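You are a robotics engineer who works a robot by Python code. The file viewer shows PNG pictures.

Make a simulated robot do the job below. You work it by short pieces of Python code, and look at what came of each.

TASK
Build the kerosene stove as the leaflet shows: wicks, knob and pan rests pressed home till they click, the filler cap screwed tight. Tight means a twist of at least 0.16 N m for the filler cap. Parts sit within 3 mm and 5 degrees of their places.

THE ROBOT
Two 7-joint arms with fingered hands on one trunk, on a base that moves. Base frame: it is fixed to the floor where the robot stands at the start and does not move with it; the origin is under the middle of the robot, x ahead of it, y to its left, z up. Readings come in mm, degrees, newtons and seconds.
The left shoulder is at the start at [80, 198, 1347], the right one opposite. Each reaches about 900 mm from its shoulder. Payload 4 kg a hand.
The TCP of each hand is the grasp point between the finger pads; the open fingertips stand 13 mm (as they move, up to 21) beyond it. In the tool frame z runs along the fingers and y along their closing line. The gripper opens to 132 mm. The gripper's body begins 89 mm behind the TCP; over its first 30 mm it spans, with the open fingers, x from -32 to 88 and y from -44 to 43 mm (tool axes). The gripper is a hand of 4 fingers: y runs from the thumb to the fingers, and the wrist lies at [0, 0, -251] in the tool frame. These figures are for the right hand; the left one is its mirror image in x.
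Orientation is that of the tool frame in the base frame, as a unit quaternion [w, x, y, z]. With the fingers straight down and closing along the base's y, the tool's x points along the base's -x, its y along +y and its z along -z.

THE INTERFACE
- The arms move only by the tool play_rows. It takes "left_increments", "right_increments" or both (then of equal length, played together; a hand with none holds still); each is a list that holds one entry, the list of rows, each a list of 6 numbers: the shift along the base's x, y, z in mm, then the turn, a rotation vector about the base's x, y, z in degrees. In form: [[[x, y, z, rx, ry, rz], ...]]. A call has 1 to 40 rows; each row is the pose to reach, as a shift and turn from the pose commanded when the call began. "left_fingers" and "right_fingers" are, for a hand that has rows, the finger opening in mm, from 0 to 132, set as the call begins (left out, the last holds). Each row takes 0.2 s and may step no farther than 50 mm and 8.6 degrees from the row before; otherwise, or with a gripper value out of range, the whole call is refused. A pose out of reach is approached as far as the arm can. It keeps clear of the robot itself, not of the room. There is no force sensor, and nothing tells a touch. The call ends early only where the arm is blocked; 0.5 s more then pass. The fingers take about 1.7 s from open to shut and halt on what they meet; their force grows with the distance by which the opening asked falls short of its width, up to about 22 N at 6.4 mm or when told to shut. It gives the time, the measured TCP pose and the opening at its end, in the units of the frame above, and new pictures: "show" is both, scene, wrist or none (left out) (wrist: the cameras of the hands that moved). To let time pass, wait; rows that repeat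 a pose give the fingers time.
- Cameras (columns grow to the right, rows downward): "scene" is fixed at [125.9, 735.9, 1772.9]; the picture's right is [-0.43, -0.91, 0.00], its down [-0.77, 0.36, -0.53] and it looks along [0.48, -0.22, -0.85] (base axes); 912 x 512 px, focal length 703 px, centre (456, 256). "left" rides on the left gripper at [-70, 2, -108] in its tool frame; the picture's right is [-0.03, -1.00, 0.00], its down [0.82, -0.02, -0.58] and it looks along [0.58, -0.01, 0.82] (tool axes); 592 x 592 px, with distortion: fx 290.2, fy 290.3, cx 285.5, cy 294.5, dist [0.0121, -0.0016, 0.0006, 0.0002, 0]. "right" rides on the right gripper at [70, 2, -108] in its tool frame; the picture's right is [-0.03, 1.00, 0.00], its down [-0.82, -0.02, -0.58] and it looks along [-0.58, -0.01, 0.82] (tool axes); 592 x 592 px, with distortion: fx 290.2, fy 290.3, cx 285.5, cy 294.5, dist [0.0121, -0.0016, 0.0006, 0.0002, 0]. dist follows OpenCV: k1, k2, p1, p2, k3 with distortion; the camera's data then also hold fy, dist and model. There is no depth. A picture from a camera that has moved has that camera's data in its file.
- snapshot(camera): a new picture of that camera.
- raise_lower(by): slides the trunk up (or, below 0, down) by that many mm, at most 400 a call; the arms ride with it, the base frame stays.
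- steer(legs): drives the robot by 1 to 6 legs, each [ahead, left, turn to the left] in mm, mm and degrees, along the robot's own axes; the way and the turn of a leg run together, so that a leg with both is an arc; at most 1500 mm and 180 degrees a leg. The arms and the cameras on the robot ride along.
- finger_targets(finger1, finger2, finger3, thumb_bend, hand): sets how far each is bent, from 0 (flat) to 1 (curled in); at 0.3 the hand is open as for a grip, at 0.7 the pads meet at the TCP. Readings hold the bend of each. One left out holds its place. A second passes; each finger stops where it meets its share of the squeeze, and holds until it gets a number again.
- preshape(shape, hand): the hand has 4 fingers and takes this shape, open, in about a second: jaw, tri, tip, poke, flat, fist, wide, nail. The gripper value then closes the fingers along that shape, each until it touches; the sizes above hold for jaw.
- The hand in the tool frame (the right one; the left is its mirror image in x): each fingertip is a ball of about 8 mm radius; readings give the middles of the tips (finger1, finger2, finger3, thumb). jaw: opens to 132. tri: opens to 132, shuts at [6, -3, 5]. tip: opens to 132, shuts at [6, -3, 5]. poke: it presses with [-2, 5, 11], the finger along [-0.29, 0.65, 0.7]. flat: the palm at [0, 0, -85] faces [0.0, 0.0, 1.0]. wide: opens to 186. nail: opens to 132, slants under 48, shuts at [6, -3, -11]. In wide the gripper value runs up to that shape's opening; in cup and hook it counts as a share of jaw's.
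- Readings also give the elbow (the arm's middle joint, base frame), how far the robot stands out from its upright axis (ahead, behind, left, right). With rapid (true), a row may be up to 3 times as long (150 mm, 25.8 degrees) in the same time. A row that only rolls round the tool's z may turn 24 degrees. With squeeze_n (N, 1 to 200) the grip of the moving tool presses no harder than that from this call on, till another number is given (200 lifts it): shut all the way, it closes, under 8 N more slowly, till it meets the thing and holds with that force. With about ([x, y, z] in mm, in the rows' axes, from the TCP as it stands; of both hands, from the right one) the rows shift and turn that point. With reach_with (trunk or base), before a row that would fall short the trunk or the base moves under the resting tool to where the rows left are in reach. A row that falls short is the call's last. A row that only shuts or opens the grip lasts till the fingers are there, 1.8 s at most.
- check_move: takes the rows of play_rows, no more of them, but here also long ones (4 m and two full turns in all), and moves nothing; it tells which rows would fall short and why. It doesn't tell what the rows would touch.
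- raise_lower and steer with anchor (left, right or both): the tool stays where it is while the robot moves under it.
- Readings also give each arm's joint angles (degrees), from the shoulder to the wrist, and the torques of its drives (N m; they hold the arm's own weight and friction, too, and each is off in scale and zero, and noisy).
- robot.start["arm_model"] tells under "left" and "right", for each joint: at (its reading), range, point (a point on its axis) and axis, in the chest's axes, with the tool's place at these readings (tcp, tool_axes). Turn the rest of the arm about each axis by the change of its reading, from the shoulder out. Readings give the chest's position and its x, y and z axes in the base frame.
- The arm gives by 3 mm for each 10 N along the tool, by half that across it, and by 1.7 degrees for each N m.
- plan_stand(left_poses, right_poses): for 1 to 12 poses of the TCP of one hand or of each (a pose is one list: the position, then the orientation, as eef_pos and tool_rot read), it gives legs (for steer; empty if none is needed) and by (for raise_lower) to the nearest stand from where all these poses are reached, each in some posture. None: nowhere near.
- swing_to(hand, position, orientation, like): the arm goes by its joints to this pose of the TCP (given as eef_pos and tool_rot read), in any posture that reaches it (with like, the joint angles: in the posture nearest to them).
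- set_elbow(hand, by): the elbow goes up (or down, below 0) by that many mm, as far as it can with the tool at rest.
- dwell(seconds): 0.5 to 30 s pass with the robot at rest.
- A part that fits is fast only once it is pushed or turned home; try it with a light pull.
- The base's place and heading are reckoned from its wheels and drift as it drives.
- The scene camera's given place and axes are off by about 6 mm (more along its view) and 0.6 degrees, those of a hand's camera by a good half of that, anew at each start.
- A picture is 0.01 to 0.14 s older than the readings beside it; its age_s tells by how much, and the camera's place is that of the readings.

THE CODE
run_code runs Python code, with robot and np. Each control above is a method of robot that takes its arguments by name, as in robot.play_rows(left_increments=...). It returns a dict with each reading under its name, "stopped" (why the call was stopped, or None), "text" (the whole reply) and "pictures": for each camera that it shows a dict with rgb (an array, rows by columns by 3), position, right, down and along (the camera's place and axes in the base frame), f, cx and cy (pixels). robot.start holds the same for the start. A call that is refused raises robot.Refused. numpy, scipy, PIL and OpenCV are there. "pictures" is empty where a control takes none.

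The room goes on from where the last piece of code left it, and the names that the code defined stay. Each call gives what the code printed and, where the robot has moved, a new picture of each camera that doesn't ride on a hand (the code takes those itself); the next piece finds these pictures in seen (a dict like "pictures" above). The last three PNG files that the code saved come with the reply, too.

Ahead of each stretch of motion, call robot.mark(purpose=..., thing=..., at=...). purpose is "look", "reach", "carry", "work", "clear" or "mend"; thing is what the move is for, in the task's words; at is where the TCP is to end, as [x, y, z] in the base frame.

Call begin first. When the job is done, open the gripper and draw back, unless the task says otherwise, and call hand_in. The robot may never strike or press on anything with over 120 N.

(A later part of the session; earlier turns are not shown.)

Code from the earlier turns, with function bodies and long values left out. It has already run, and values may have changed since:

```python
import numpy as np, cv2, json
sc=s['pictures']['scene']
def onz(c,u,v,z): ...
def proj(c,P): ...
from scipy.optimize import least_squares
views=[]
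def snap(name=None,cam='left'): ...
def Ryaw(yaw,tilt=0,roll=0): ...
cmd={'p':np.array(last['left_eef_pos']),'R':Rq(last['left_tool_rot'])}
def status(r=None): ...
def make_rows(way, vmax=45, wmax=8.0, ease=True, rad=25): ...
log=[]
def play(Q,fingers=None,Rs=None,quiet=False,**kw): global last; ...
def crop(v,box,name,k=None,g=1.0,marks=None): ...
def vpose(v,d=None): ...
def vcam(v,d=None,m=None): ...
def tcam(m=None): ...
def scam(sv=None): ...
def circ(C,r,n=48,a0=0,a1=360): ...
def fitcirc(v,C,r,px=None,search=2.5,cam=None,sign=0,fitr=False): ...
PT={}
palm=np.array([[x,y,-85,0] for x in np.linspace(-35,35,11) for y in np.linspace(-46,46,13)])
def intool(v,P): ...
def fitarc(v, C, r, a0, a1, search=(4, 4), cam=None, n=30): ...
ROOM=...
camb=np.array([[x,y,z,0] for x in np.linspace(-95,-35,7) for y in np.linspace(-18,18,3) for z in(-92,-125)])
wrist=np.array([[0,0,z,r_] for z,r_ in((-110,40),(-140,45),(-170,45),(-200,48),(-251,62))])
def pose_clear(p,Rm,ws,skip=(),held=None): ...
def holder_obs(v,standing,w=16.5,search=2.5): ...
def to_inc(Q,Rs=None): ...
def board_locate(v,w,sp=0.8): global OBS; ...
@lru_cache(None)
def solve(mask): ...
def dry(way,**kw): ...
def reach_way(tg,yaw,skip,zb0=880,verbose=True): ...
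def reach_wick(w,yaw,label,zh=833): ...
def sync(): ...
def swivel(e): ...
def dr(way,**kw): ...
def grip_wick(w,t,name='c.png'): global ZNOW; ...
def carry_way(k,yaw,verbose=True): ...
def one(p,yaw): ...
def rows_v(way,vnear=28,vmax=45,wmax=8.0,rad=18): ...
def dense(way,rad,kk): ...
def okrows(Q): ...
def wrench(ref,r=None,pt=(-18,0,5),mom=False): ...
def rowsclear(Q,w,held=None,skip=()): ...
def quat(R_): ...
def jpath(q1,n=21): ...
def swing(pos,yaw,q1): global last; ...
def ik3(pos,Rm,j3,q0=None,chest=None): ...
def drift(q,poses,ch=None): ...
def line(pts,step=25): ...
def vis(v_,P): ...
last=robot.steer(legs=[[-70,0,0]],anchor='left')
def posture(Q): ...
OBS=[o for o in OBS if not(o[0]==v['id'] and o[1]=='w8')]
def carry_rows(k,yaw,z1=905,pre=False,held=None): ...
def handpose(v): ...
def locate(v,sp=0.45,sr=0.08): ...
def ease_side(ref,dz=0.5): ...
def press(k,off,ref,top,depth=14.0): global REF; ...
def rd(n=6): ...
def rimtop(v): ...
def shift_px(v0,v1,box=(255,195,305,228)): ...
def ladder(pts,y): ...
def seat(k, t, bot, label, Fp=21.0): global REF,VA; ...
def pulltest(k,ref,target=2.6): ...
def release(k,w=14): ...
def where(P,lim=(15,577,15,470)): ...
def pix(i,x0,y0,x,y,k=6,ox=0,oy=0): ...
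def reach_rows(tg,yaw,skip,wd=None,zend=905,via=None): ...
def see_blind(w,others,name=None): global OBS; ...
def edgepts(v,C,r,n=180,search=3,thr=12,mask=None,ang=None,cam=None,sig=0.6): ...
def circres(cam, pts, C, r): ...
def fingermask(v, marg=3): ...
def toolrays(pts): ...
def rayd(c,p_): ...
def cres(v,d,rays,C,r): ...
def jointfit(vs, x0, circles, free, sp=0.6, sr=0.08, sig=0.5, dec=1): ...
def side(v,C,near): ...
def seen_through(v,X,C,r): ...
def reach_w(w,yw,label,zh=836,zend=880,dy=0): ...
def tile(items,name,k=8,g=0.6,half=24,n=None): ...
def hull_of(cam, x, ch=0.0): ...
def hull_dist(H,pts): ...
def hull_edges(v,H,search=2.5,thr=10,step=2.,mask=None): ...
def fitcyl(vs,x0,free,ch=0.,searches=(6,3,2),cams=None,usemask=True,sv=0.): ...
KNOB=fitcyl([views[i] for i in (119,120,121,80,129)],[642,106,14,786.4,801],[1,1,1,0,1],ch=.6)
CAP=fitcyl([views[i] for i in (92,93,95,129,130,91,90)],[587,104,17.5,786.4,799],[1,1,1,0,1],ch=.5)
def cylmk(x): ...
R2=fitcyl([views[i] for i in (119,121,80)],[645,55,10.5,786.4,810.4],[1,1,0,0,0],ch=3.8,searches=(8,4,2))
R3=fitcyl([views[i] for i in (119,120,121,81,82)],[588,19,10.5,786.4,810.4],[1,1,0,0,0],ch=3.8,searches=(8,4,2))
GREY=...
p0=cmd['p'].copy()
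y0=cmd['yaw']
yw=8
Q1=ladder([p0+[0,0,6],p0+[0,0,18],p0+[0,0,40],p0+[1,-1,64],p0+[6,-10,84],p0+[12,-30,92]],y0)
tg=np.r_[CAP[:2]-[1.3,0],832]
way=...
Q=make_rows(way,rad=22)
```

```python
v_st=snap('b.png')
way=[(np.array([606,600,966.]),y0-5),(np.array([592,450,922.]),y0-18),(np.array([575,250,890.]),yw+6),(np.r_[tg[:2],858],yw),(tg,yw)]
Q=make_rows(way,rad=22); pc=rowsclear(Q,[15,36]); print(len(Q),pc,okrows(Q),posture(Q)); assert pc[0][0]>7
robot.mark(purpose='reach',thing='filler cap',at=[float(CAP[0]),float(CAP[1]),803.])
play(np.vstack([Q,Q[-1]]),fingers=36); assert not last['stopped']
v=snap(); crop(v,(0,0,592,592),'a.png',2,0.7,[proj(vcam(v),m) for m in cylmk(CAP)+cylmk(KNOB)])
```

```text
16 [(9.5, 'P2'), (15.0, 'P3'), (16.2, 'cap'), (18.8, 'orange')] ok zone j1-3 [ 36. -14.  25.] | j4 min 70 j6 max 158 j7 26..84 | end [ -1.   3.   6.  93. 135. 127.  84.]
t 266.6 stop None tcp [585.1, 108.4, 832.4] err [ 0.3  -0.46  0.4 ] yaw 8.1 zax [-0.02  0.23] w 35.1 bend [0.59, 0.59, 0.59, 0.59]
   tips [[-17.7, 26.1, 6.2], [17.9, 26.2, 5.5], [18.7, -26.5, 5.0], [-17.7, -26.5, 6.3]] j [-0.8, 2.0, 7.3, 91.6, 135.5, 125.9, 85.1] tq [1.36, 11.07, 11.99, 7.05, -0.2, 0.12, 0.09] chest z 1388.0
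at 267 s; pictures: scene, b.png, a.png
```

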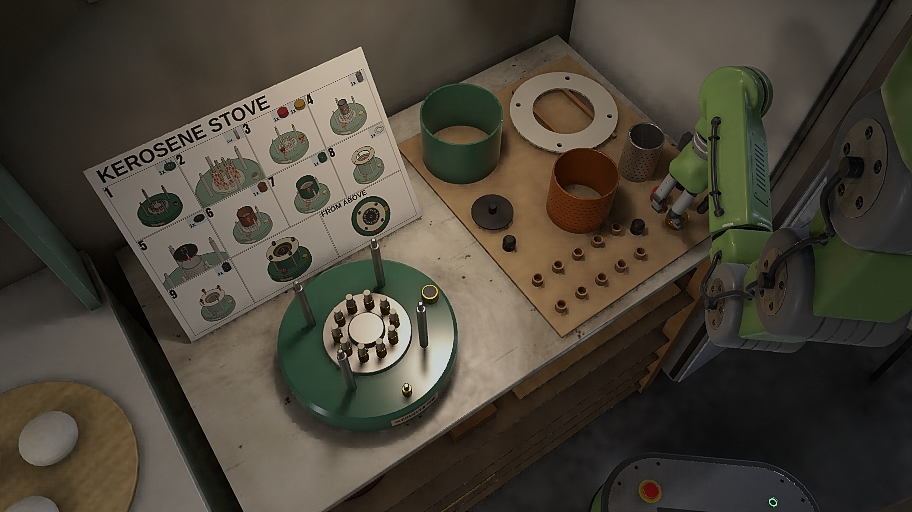

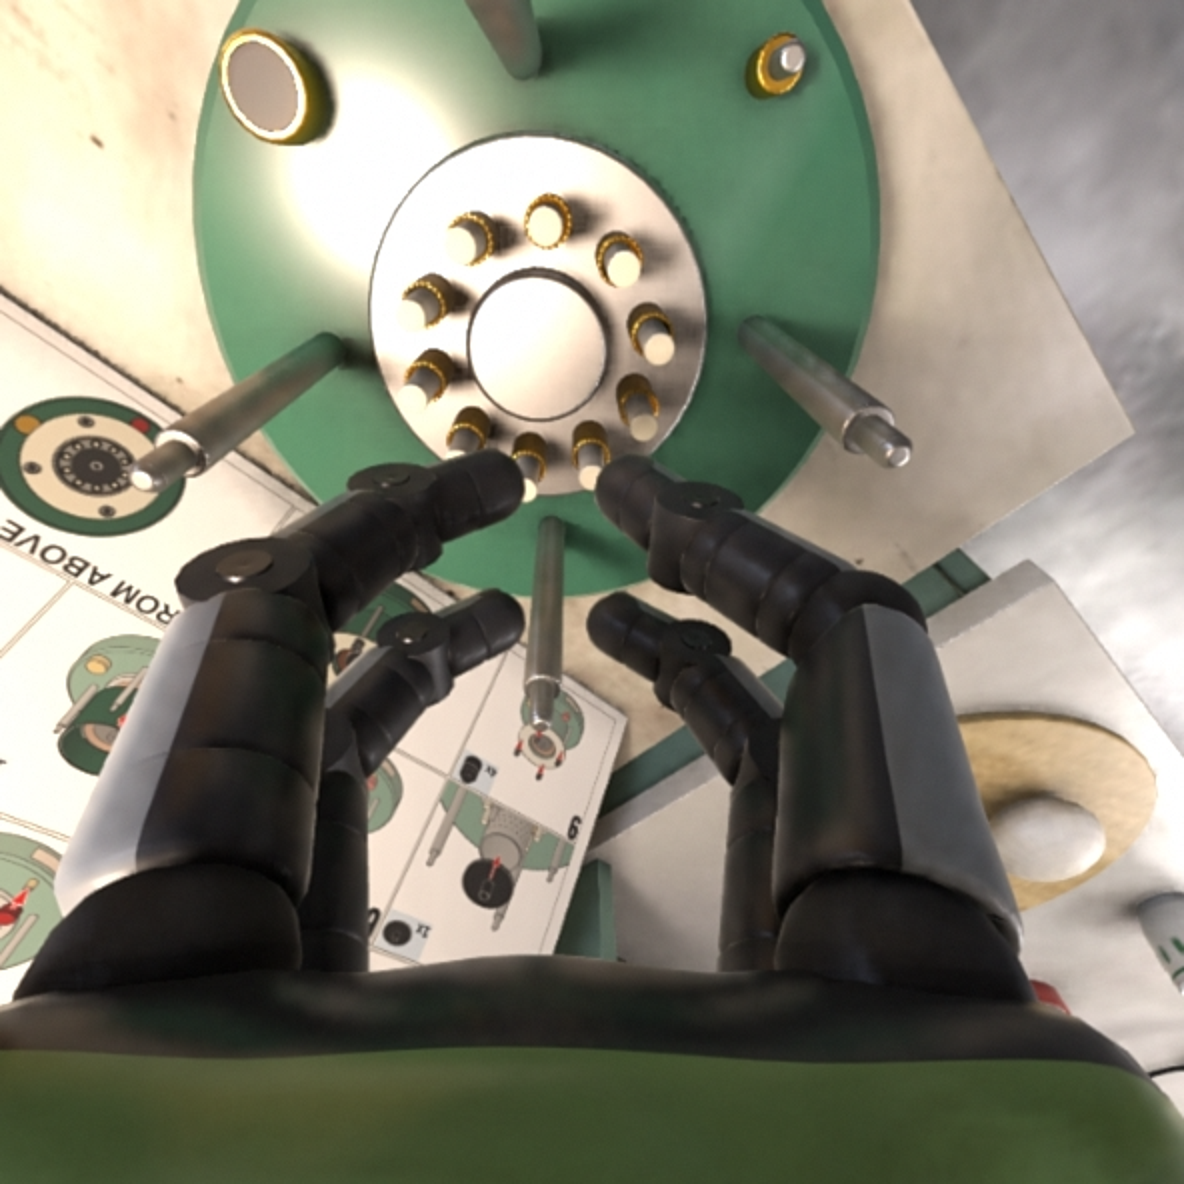

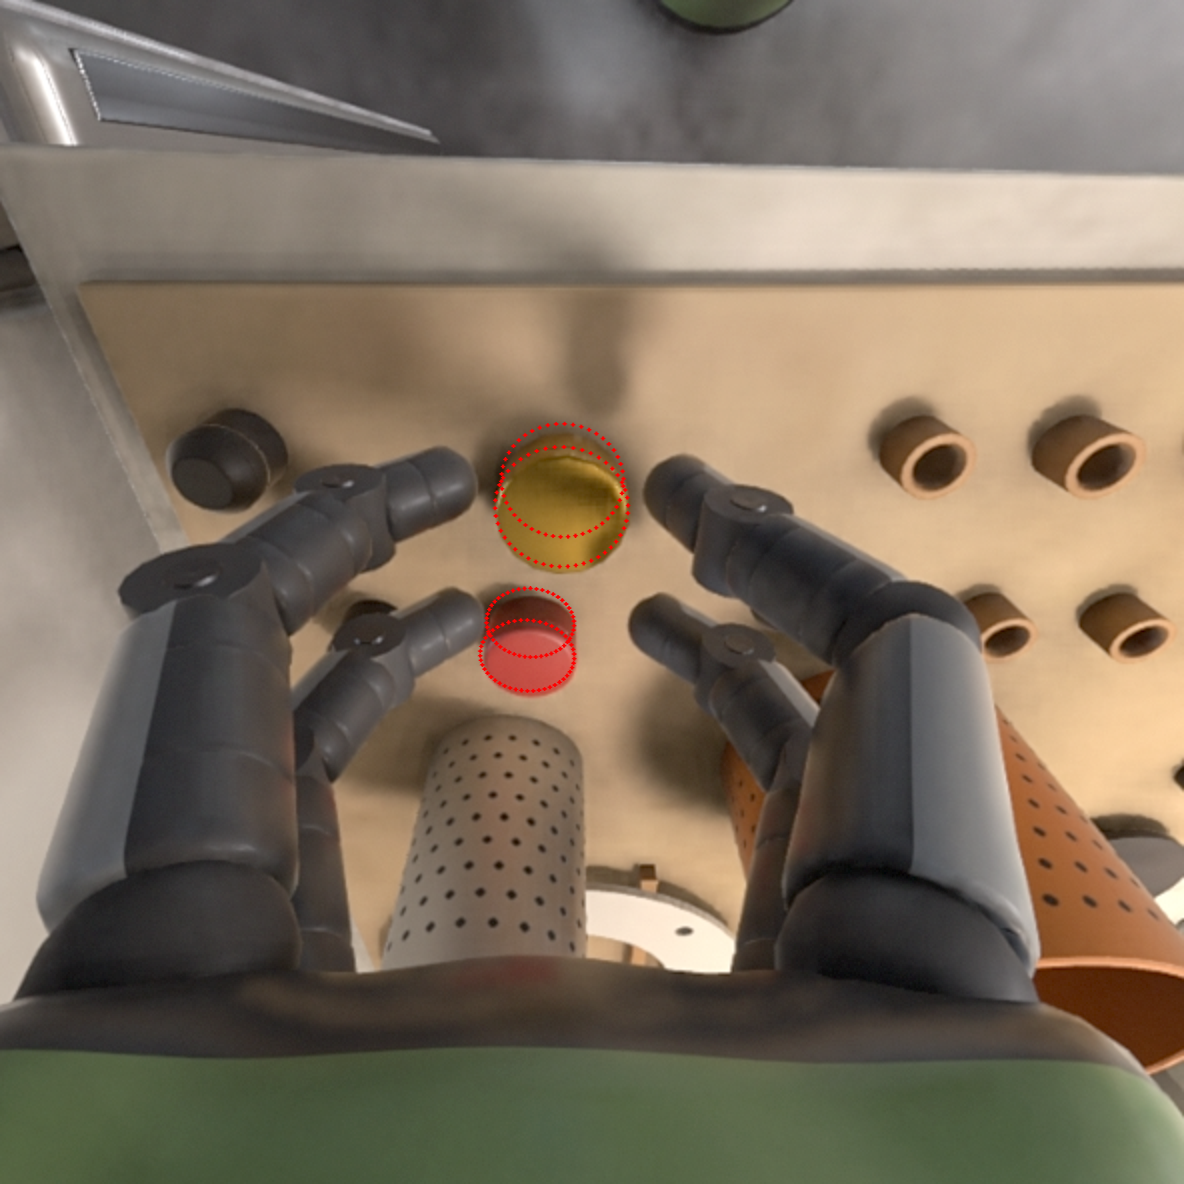

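```python
v_cap=v
o,m2=holder_obs(v,[],36,search=4); print([(a[1],a[3]) for a in o]); OBS+=o; locate(v,sp=.8)
CAP1=fitcyl([v],CAP+[2,0,0,0,0],[1,1,1,0,1],ch=.5); KNOB1=fitcyl([v],KNOB+[2,0,0,0,0],[1,1,1,0,1],ch=.6)
GREY=fitcyl([v]+[views[i] for i in (81,82,84,129)],[712,106,31,786.4,872],[1,1,1,0,1],searches=(6,4,2))
R3b=fitcyl([v],R3+[2,0,0,0,0],[1,1,0,0,0],ch=3.8)
print('cap in tool',intool(v,np.r_[CAP1[:2],CAP1[4]]),vpose(v)[0])
crop(v,(60,170,592,490),'a.png',2,0.7,[proj(vcam(v),m) for m in cylmk(CAP1)+cylmk(KNOB1)+cylmk(GREY)]+m2)
crop(v,(225,195,335,360),'b.png',7,0.7,[proj(vcam(v),m) for m in cylmk(CAP1)+cylmk(KNOB1)])
```

```text
[('h3', 0.3), ('h4', 0.3), ('h7', 0.3), ('h8', 0.3)]
locate [-1.49 -0.37 -0.81 -0.02 -0.01 -0.  ] [('h3', [-0.1, -0.1]), ('h4', [0.2, -0.1]), ('h7', [-0.1, 0.1]), ('h8', [0.0, 0.1])] pose-cmd [ 0.57 -0.63  0.26]
[595.44 110.14  19.8  786.4  786.9 ] n [86] med [0.21]
[639.72 107.32  14.78 786.4  803.48] n [68] med [0.09]
[712.34 106.73  30.82 786.4  873.01] n [104, 142, 139, 144, 36] med [0.28, 0.28, 0.35, 0.59, 0.43]
[588.27  21.38  10.5  786.4  810.4 ] n [79] med [0.45]
cap in tool [10.2  -0.39 45.37] [585.38 108.23 832.26]
at 267 s; pictures: a.png, b.png
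```

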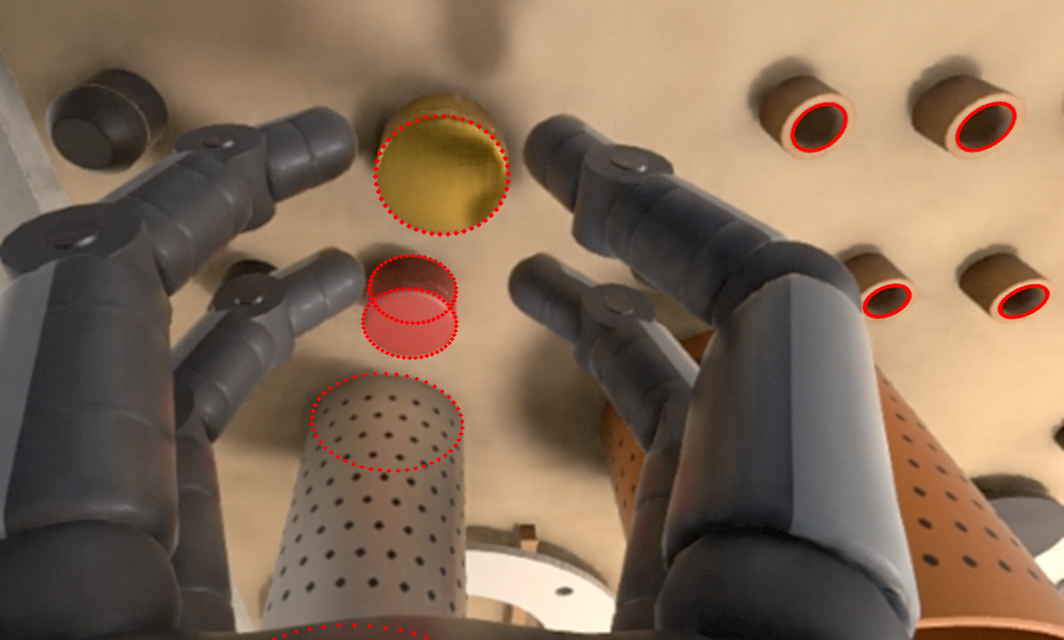

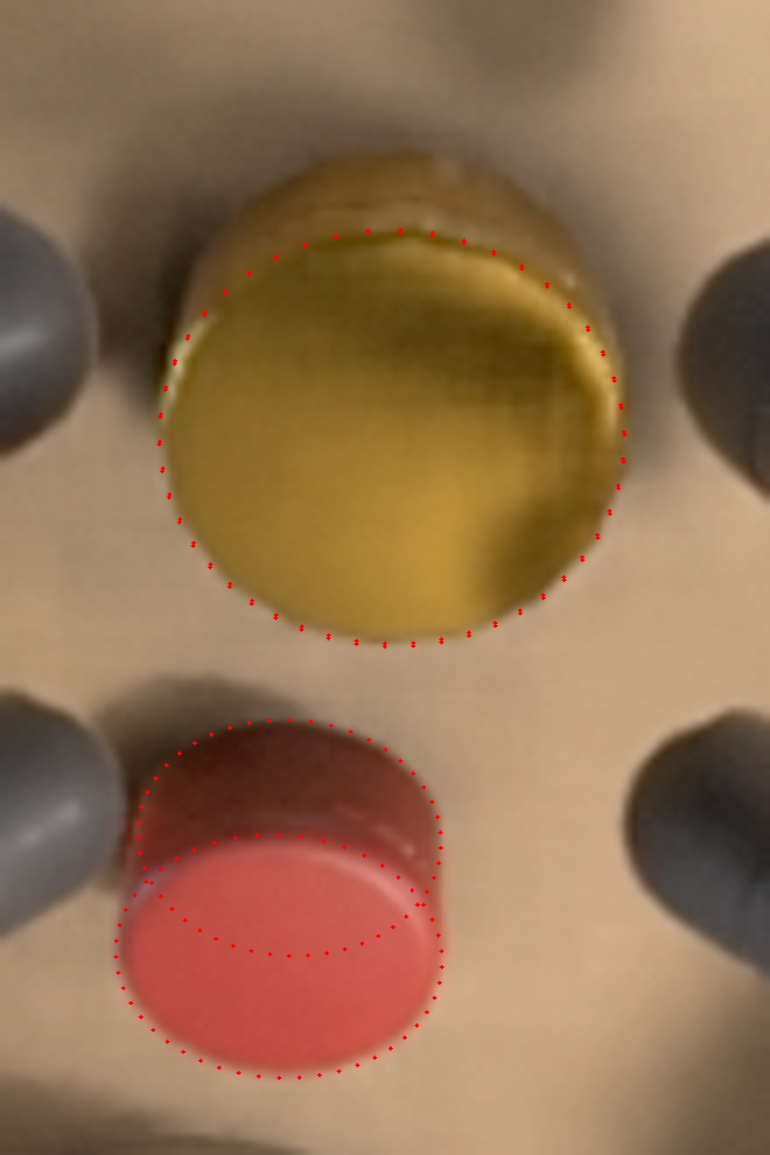

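```python
KNOB=KNOB1
CAP1=fitcyl([v],[587.3,109,17.7,786.4,802.3],[1,1,1,0,1],ch=.5,searches=(1.5,1.5))
CAP2=fitcyl([v]+[views[i] for i in (92,93,129,130)],CAP1,[1,1,1,0,1],ch=.5,searches=(2,1.5))
print('cap in tool',intool(v,np.r_[CAP1[:2],CAP1[4]]),intool(v,np.r_[CAP2[:2],CAP2[4]]))
crop(v,(235,200,325,295),'b.png',9,0.7,[proj(vcam(v),m) for m in cylmk(CAP1)])
```

```text
[586.64 108.96  17.62 786.4  803.61] n [83] med [0.23]
[586.09 108.95  17.67 786.4  803.41] n [81, 108, 106, 40, 40] med [0.58, 0.43, 0.49, 0.71, 0.35]
cap in tool [ 1.33 -0.49 28.65] [ 0.78 -0.57 28.85]
at 267 s; pictures: b.png
```

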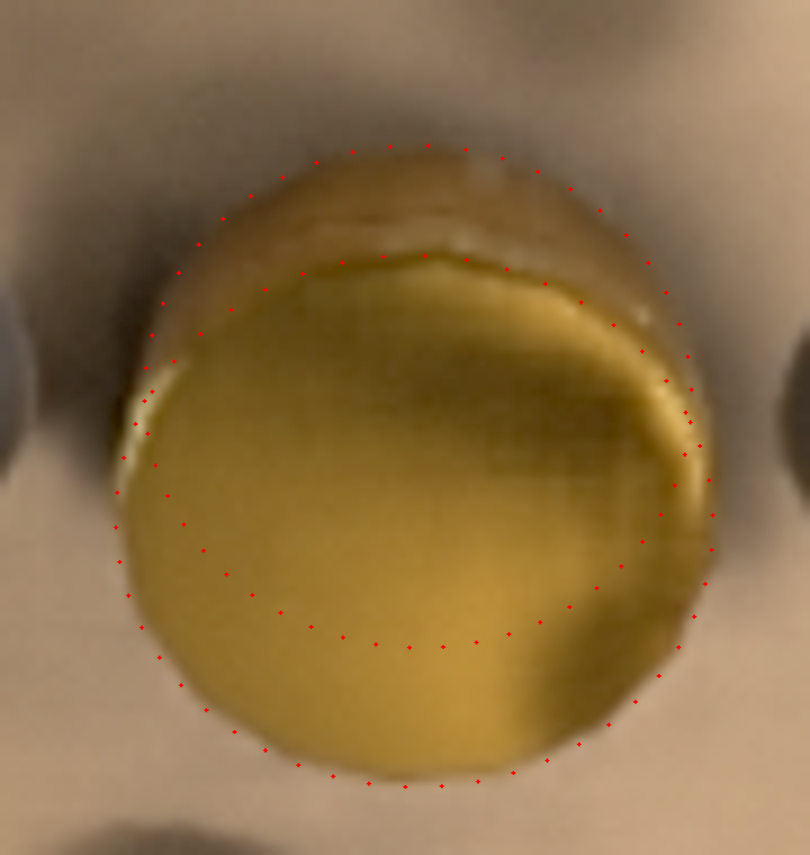

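```python
CAP=CAP1; y=cmd['yaw']; p=cmd['p']+Ryaw(y).apply([1.2,-.5,0]); z1=cmd['p'][2]-(832.26-803.2)
play(ladder([np.r_[p[:2],z] for z in (824,813,806,z1,z1)],y),quiet=True); ref0=log[-1]; status()
v=snap(); o,m2=holder_obs(v,[],36,search=3); OBS+=o; locate(v,sp=.8); print('cap in tool',intool(v,np.r_[CAP[:2],CAP[4]]))
c_,P1,s1=fitarc(v,[0,0,0],17.2,0,359,(4,4)); print(c_,s1)
play(ladder([cmd['p']],y),fingers=0,squeeze_n=14,quiet=True); play(ladder([cmd['p']],y),quiet=True); status(); print(wrench(ref0))
v=snap(); c2,P1,s1=fitarc(v,[0,0,0],17.2,0,359,(4,4)); print(c2,s1); crop(v,(180,180,380,380),'b.png',5,0.7,[P1])
```

```text
t 267.9 stop None tcp [586.8, 109.8, 801.4] err [ 0.88  0.28 -1.54] yaw 8.3 zax [-0.02  0.23] w 35.1 bend [0.59, 0.59, 0.59, 0.59]
   tips [[-17.4, 24.8, 5.2], [17.9, 26.2, 5.5], [18.7, -26.5, 5.0], [-17.7, -26.5, 6.3]] j [-0.6, 3.5, 4.3, 88.0, 140.3, 117.8, 89.7] tq [1.12, 10.22, 10.88, 6.6, -0.06, 0.08, 0.11] chest z 1388.0
locate [-1.84  0.36  1.02  0.04 -0.02  0.02] [('h4', [-0.0, -0.2]), ('h8', [0.1, 0.2])] pose-cmd [ 0.76  0.12 -0.34]
cap in tool [-0.13  0.67 -1.02]
[ 0.63 -0.03  0.  ] 9.386857322418738
t 269.5 stop None tcp [585.1, 109.1, 801.8] err [-0.82 -0.42 -1.14] yaw 8.3 zax [-0.02  0.23] w 11.6 bend [0.68, 0.67, 0.68, 0.68]
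   tips [[-18.1, 12.6, 3.8], [18.1, 13.8, 4.4], [17.4, -12.8, 3.8], [-20.1, -9.9, 4.1]] j [-0.6, 3.5, 4.2, 88.0, 140.3, 117.8, 89.7] tq [0.96, 11.67, 11.2, 6.81, -0.05, 0.02, 0.17] chest z 1387.9
[ 0.43  0.49 -0.58]
[2.73 0.76 0.  ] 9.353010532483784
at 270 s; pictures: scene, b.png
```

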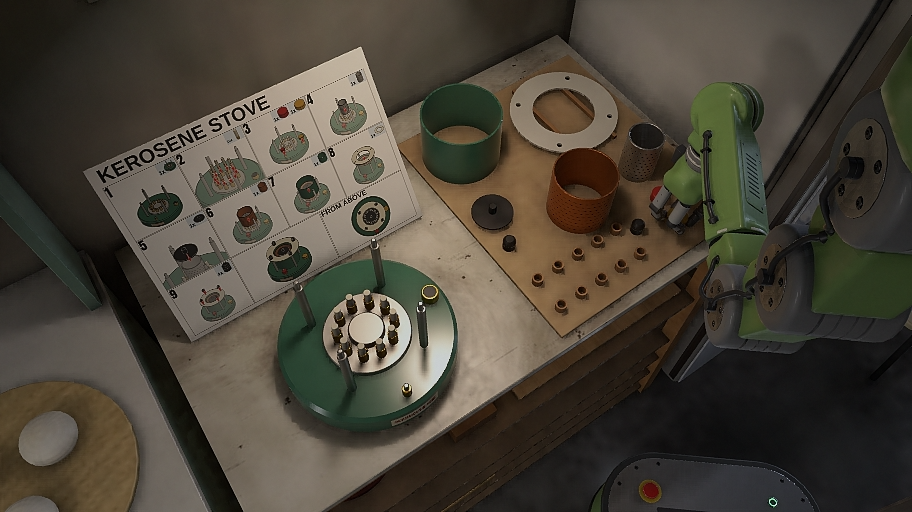

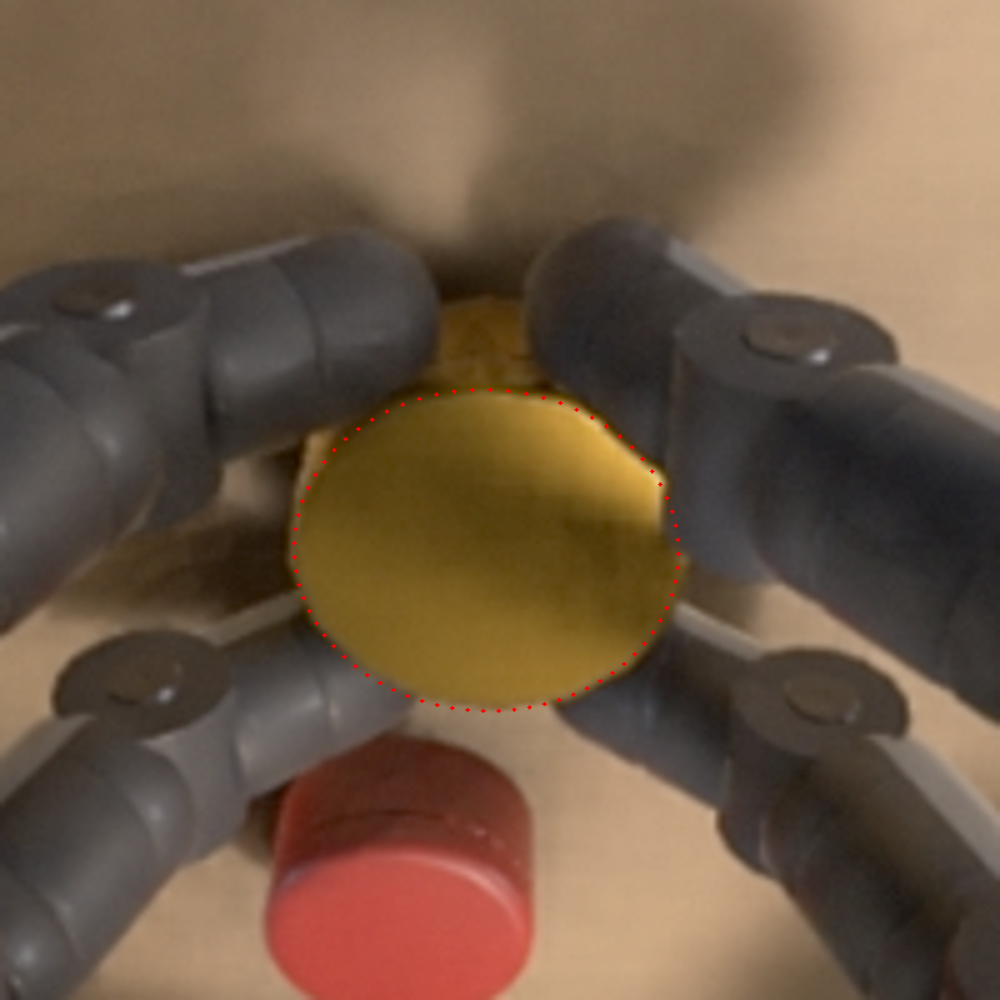

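```python
def toolcirc(v,C,r,free,ang=None,search=2,thr=8,pts=None,verbose=True,tilt=False):
    cam=tcam(); x=np.r_[C,r,0,0].astype(float); free=np.array(list(free)+[tilt,tilt],bool)
    def mask(p,X):
        a=np.degrees(np.arctan2(X[1]-x[1],X[0]-x[0]))%360
        return ang is None or any((a-a0)%360<=(a1-a0)%360 for a0,a1 in ang)
    for it in range(2):
        E=edgepts(v,x[:3],x[3],search=search,thr=thr,mask=mask,cam=cam) if pts is None else pts; o,D=toolrays(E)
        def f(y):
            z=x.copy(); z[free]=y; n=np.array([np.radians(z[4]),np.radians(z[5]),1.]); s=((z[:3]-o)@n)/(D@n); X=o+D*s[:,None]; return (np.linalg.norm(X-z[:3],axis=1)-z[3])*290/s
        r_=least_squares(f,x[free],loss='soft_l1',f_scale=.3); x[free]=r_.x
    if verbose: print(x.round(2),'n',len(E),'med %.2f'%np.median(np.abs(r_.fun)))
    return x,E
va,vb=views[-2],views[-1]
ang=[(330,30),(62,118),(155,205),(245,272)]
xa,Ea=toolcirc(va,[-0.13,0.3,-1.0],17.3,[1,1,0,1],ang)
xb,Eb=toolcirc(vb,[1.1,0.7,-2.5],xa[3],[1,1,1,0],ang)
crop(va,(230,235,330,335),'a.png',9,0.7,[Ea]); crop(vb,(230,235,330,335),'b.png',9,0.7,[Eb,(proj(tcam(),circ(xb[:3]+[0,0,16.9],17.5,90)),(0,255,0))])
```

```text
[-0.11  0.2  -1.   17.24  0.    0.  ] n 95 med 0.41
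[ 1.75  0.86 -1.29 17.24  0.    0.  ] n 88 med 0.50
at 270 s; pictures: a.png, b.png
```

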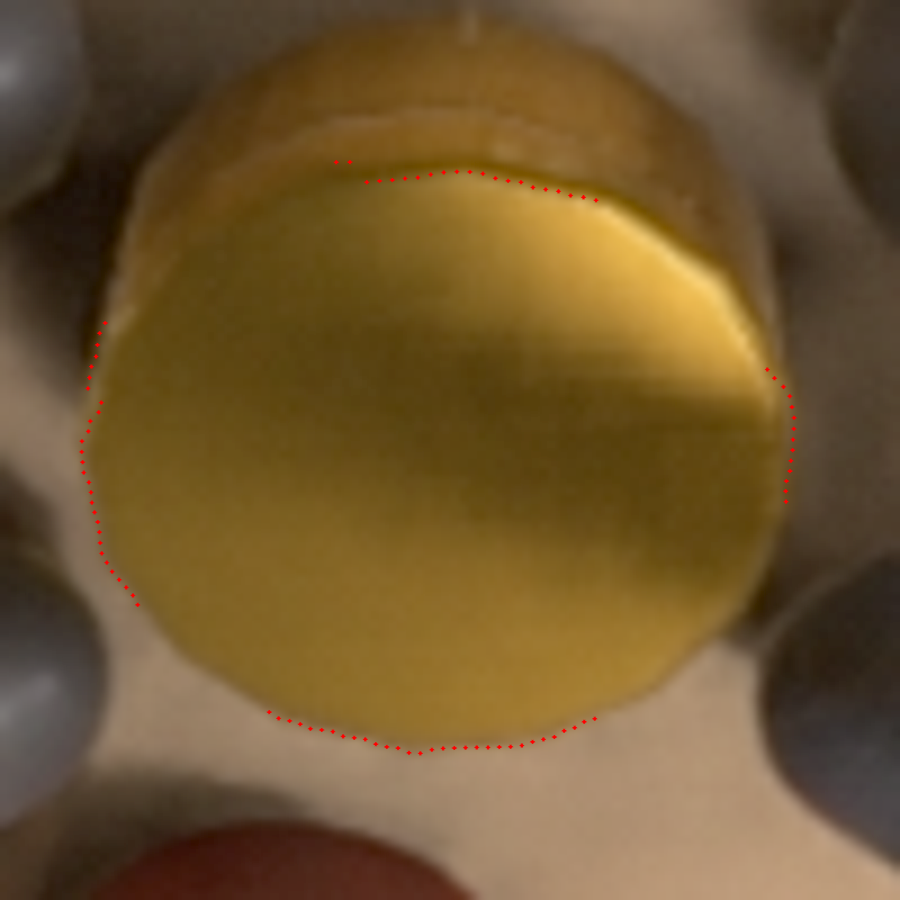

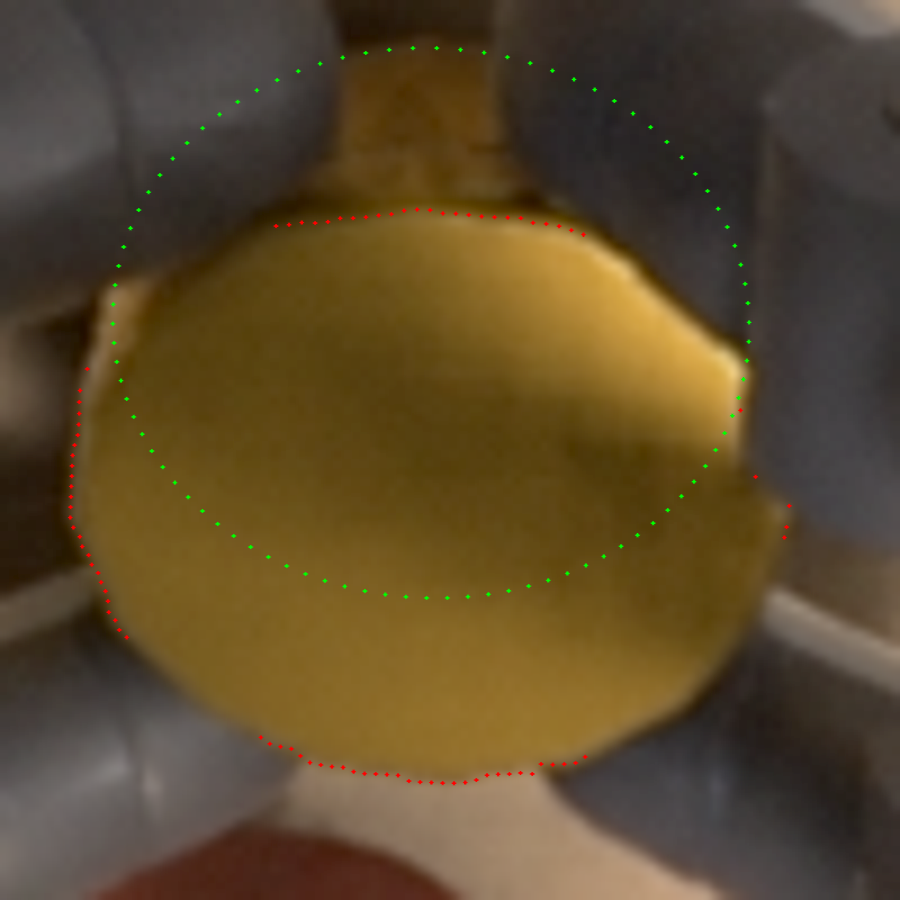

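```python
ROOM.pop('cap'); CAPH=np.array([[0.8,0.8,z,17.6] for z in (6.,)]); CAPH=np.array([[.8+15*np.cos(a),.8+15*np.sin(a),z,2.6] for a in np.arange(12)*np.pi/6 for z in (0,12)])
p0=cmd['p'].copy(); y0=cmd['yaw']; yp=163
tg=np.r_[PT['neck'][:2]-[1.3,0]-Ryaw(yp).apply([.8,.8,0])[:2],895]
way=[(np.r_[p0[:2],850],y0),(np.array([570,200,885.]),y0+35),(np.array([585,400,900.]),y0+105),(np.r_[tg[:2]-[3,25],903],yp-6),(tg,yp)]
cmd['p']=p0+[0,0,18]; Q=np.vstack([ladder([p0+[0,0,6],p0+[0,0,18]],y0),make_rows(way,vmax=45,wmax=8.4,rad=20)]); cmd['p']=p0
pc=rowsclear(Q,10,CAPH); print(len(Q),pc,okrows(Q),posture(Q))
```

```text
23 [(11.4, 'knob'), (18.2, 'P3'), (18.4, 'orange'), (19.0, 'rest1')] ok zone j1-3 [ 23. -10.  14.] | j4 min 89 j6 max 152 j7 83..162 | end [ 66.  15.   3.  92. 125. 142. 162.]
at 270 s; pictures: scene
```

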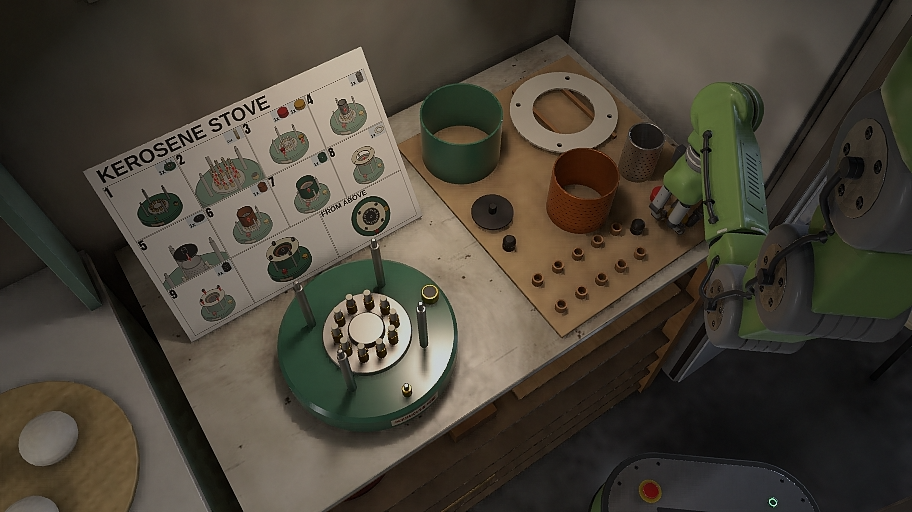

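```python
yp=158; tg=np.r_[PT['neck'][:2]-[1.3,0]-Ryaw(yp).apply([.8,.8,0])[:2],895]
way=[(np.r_[p0[:2],850],y0),(np.array([570,200,885.]),y0+35),(np.array([585,400,900.]),y0+103),(np.r_[tg[:2]-[3,25],903],yp-6),(tg,yp)]
cmd['p']=p0+[0,0,18]; Q=np.vstack([ladder([p0+[0,0,6],p0+[0,0,18]],y0),make_rows(way,vmax=45,wmax=8.4,rad=20)]); cmd['p']=p0
robot.mark(purpose='carry',thing='filler cap to the neck',at=[float(tg[0]),float(tg[1]),848.])
play(np.vstack([Q,Q[-1]])); assert not last['stopped']
v=snap(); xc,E=toolcirc(v,[1.3,0.8,-2.2],17.24,[1,1,0,0],ang)
NECK=np.array([613.5,551,13.4,829.5,843.5])
crop(v,(0,0,592,592),'a.png',2,0.7,[proj(vcam(v),m) for m in cylmk(NECK)]); crop(v,(225,170,335,330),'b.png',7,0.7,[proj(vcam(v),m) for m in cylmk(NECK)+[circ(PT['neck'],10.35)]])
```

```text
t 275.3 stop None tcp [611.3, 549.7, 895.2] err [-0.56  0.08  0.2 ] yaw 158.0 zax [-0.13 -0.09] w 11.5 bend [0.68, 0.67, 0.68, 0.68]
   tips [[-17.7, 12.2, 5.1], [18.1, 13.8, 4.4], [17.4, -12.8, 3.8], [-20.1, -7.6, 3.7]] j [65.9, 13.5, 4.7, 91.7, 124.7, 141.9, 157.3] tq [0.48, 16.05, 12.34, 6.53, -0.07, 0.01, 0.15] chest z 1388.9
[ 1.26  0.57 -2.2  17.24  0.    0.  ] n 97 med 0.49
at 275 s; pictures: scene, a.png, b.png
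```

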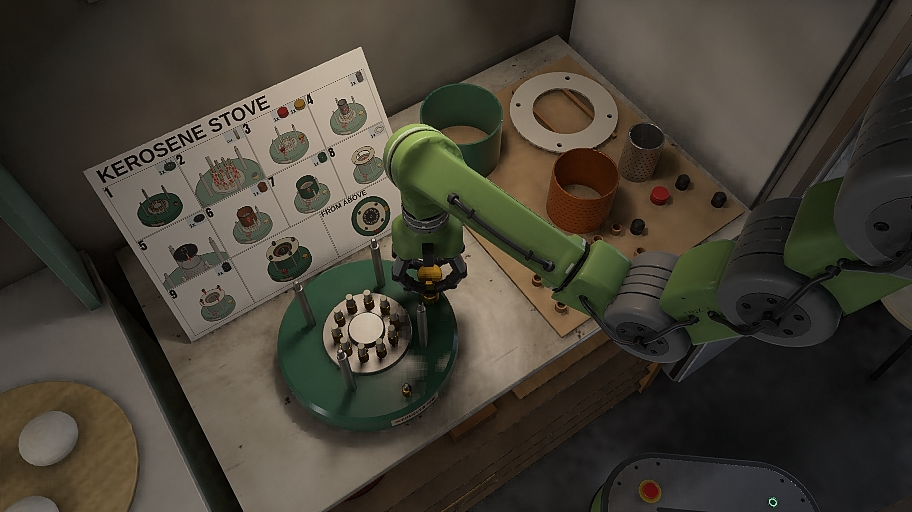

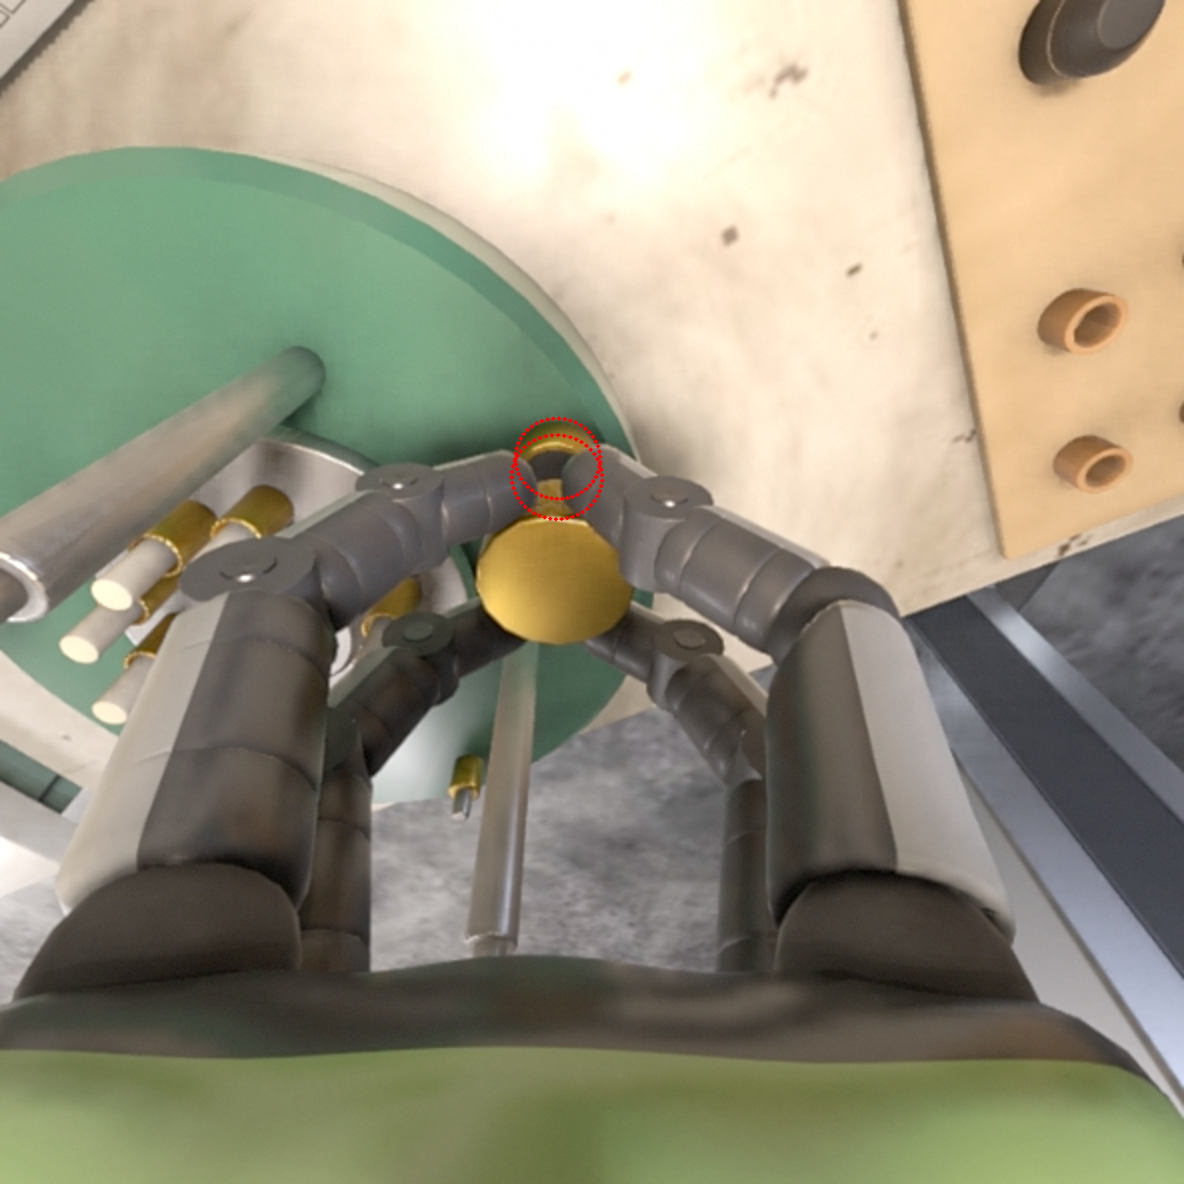

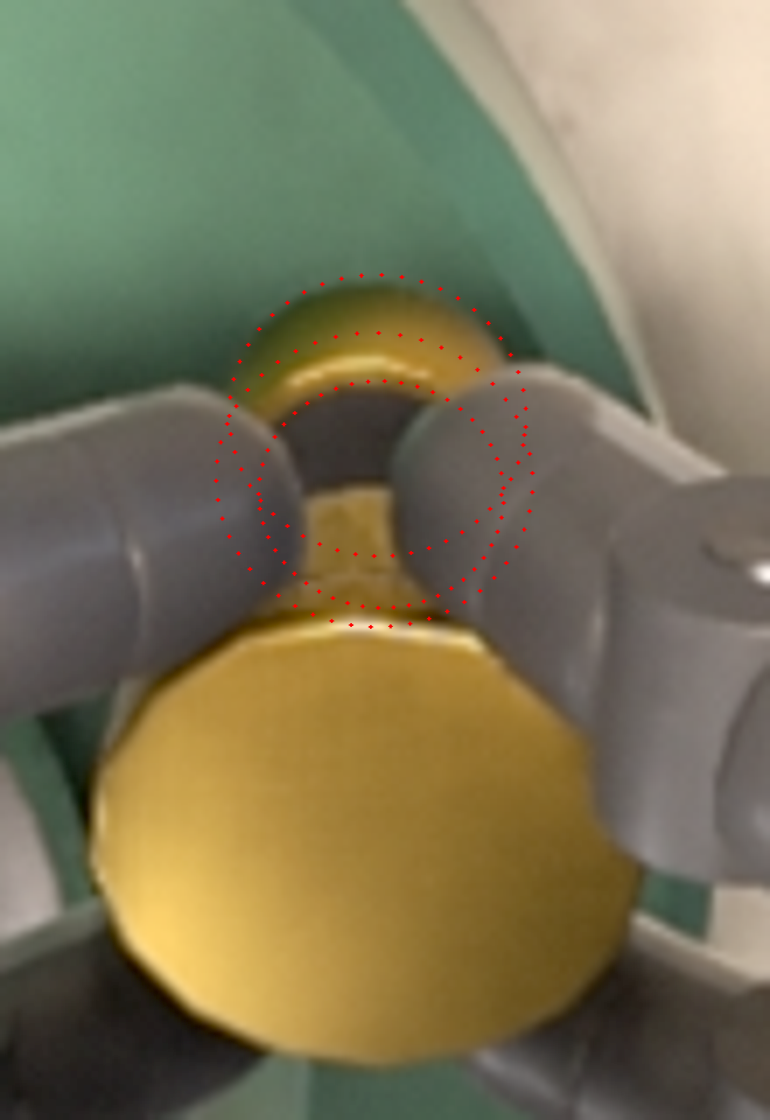

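```python
for j in range(10): PT['T%d'%j]=PT['U%d'%j]+[0,0,19.7]
def stove_obs(v,search=3,thr=11,hide=None,posts=True):
    global OBS
    vid=v['id']; OBS=[o for o in OBS if o[0]!=vid]; fm=fingermask(v,2); mk=[]; cam=vcam(v)
    if hide is not None: fm=fm|hide
    def vis(P,r):
        if (P-np.array(cam['position']))@np.array(cam['along'])<30: return False
        q=proj(cam,circ(P,r,12)); 
        return q.min()>3 and q.max()<588 and fm[q[:,1].astype(int),q[:,0].astype(int)].mean()<.2
    for j in range(10):
        if vis(PT['T%d'%j],4.75):
            c,rr,P,scv=fitcirc(v,PT['T%d'%j],4.6,search=search)
            if scv>thr: OBS.append((vid,'T%d'%j,c,.5)); mk.append(P)
    if 'spindle' not in ROOM and vis(PT['spindle'],3):
        c,rr,P,scv=fitcirc(v,PT['spindle'],2.8,search=search)
        if scv>thr: OBS.append((vid,'spindle',c,.5)); mk.append(P)
    return mk
mk=stove_obs(v_st); c,rr,P,scv=fitcirc(v_st,PT['neck'],10.35,sign=1,search=4); OBS.append((v_st['id'],'neck',c,.3)); locate(v_st,sp=.8)
mk=stove_obs(v); o,m2=holder_obs(v,[],10,search=4); OBS+=o; locate(v,sp=.8)
print('neck in tool (landmarks)',intool(v,PT['neck']))
tn_=intool(v,PT['neck'])
xn,En=toolcirc(v,tn_,10.35,[1,1,0,0],[(145,215)],search=3,thr=15)
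xb_,Eb=toolcirc(v,tn_+[0,0,14],13.3,[1,1,0,0],[(115,240)],search=3,thr=8)
crop(v,(240,190,320,260),'b.png',12,0.7,[En,Eb,(proj(vcam(v),circ(PT['neck'],10.35)),(0,255,0))]); crop(v,(0,100,592,400),'a.png',2,.7,mk+m2)
```

```text
locate [-0.89 -1.28 -0.47 -0.02  0.03 -0.04] [('T3', [0.0, -0.5]), ('T4', [-0.1, 0.0]), ('T5', [0.2, 0.5]), ('T6', [-0.0, 0.3]), ('T7', [-0.5, 0.2]), ('spindle', [-0.2, -0.2]), ('neck', [0.2, -0.3])] pose-cmd [-11.01 131.19  73.03]
locate [-0.23 -0.81 -0.33 -0.01  0.08 -0.01] [('T0', [0.0, -0.3]), ('T1', [0.1, -0.3]), ('spindle', [0.3, 1.2]), ('h0', [0.1, 0.1]), ('h5', [-0.1, -0.0])] pose-cmd [ 0.95 -0.67 -0.5 ]
neck in tool (landmarks) [ 0.56  1.67 49.97]
[-1.3   3.4  49.97 10.35  0.    0.  ] n 35 med 0.38
[-0.01  1.97 63.97 13.3   0.    0.  ] n 55 med 0.09
at 275 s; pictures: b.png, a.png
```

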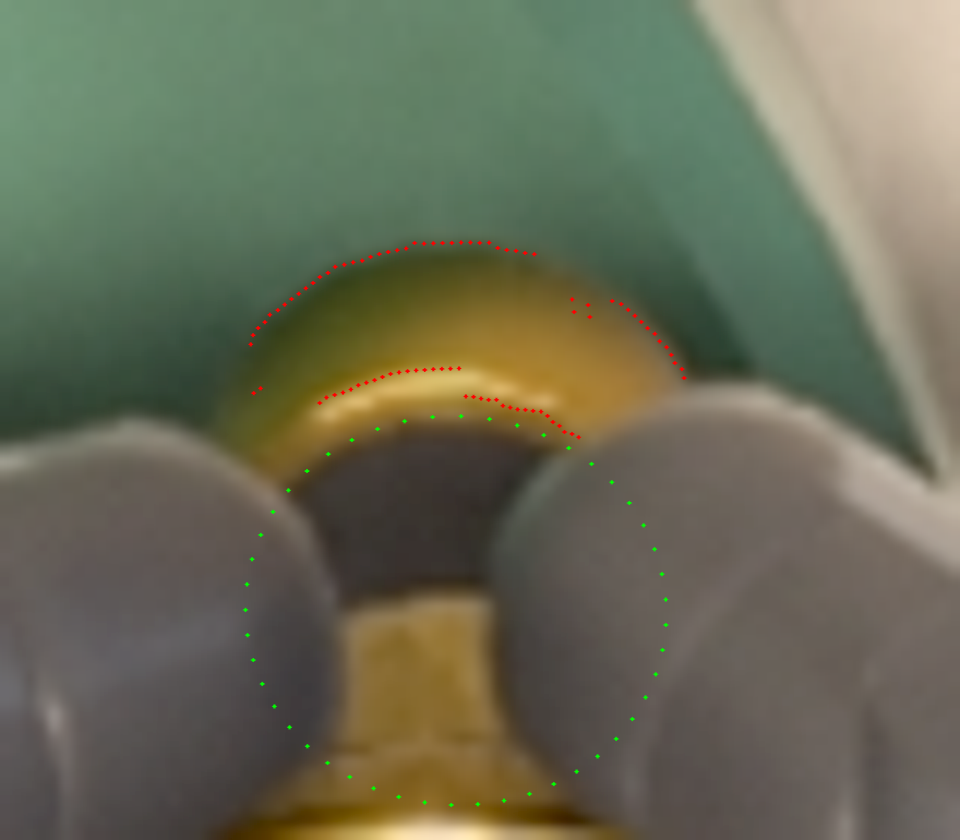

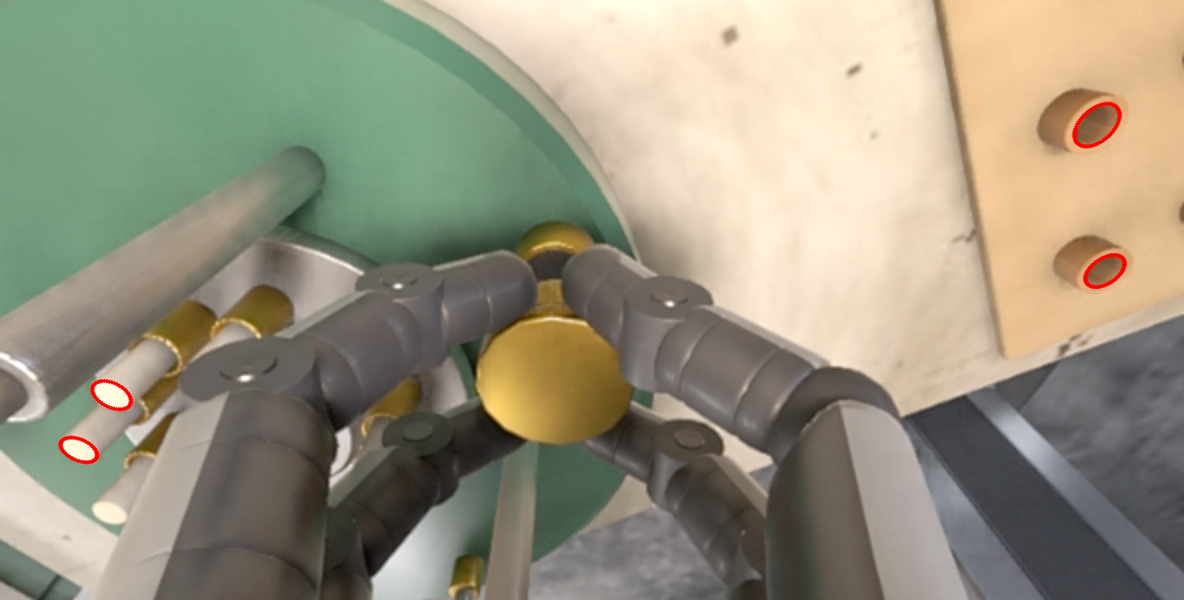

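```python
print(onz(tcam(),275,239.3,14.7))
y=cmd['yaw']; p=cmd['p']+Ryaw(y).apply([-.3,1.2,0]); z0=p[2]
play(ladder([np.r_[p[:2],z0-d] for d in (8,20,29,32,32)],y),quiet=True); ref=log[-1]; status()
v=snap(); mk=stove_obs(v); OBS=[o_ for o_ in OBS if not(o_[0]==v['id'] and o_[1]=='spindle')]; o,m2=holder_obs(v,[],10,search=4); OBS+=o; locate(v,sp=.8); print('neck in tool',intool(v,PT['neck']))
xc,E=toolcirc(v,[1.3,0.8,-2.2],17.24,[1,1,0,0],ang); crop(v,(0,100,592,400),'a.png',2,.7,mk+m2+[proj(vcam(v),circ(np.r_[PT['neck'][:2],829.5],13.3))])
```

```text
[-16.39   2.24  14.7 ]
t 276.6 stop None tcp [611.8, 549.8, 862.7] err [-0.79 -0.83 -0.3 ] yaw 158.0 zax [-0.13 -0.09] w 11.5 bend [0.68, 0.67, 0.68, 0.68]
   tips [[-17.7, 12.2, 5.1], [18.1, 13.8, 4.4], [17.4, -12.8, 3.8], [-20.0, -7.6, 3.4]] j [65.9, 14.7, 0.9, 88.7, 132.0, 131.6, 164.6] tq [1.31, 15.96, 12.62, 6.62, -0.06, 0.05, 0.09] chest z 1388.9
locate [ 0.93  0.05 -0.63 -0.02  0.   -0.02] [('T2', [-0.1, -0.2])] pose-cmd [ 1.95 -0.97 -0.65]
neck in tool [ 2.04  0.28 17.82]
[ 1.37  0.58 -2.2  17.24  0.    0.  ] n 99 med 0.47
at 277 s; pictures: scene, a.png
```

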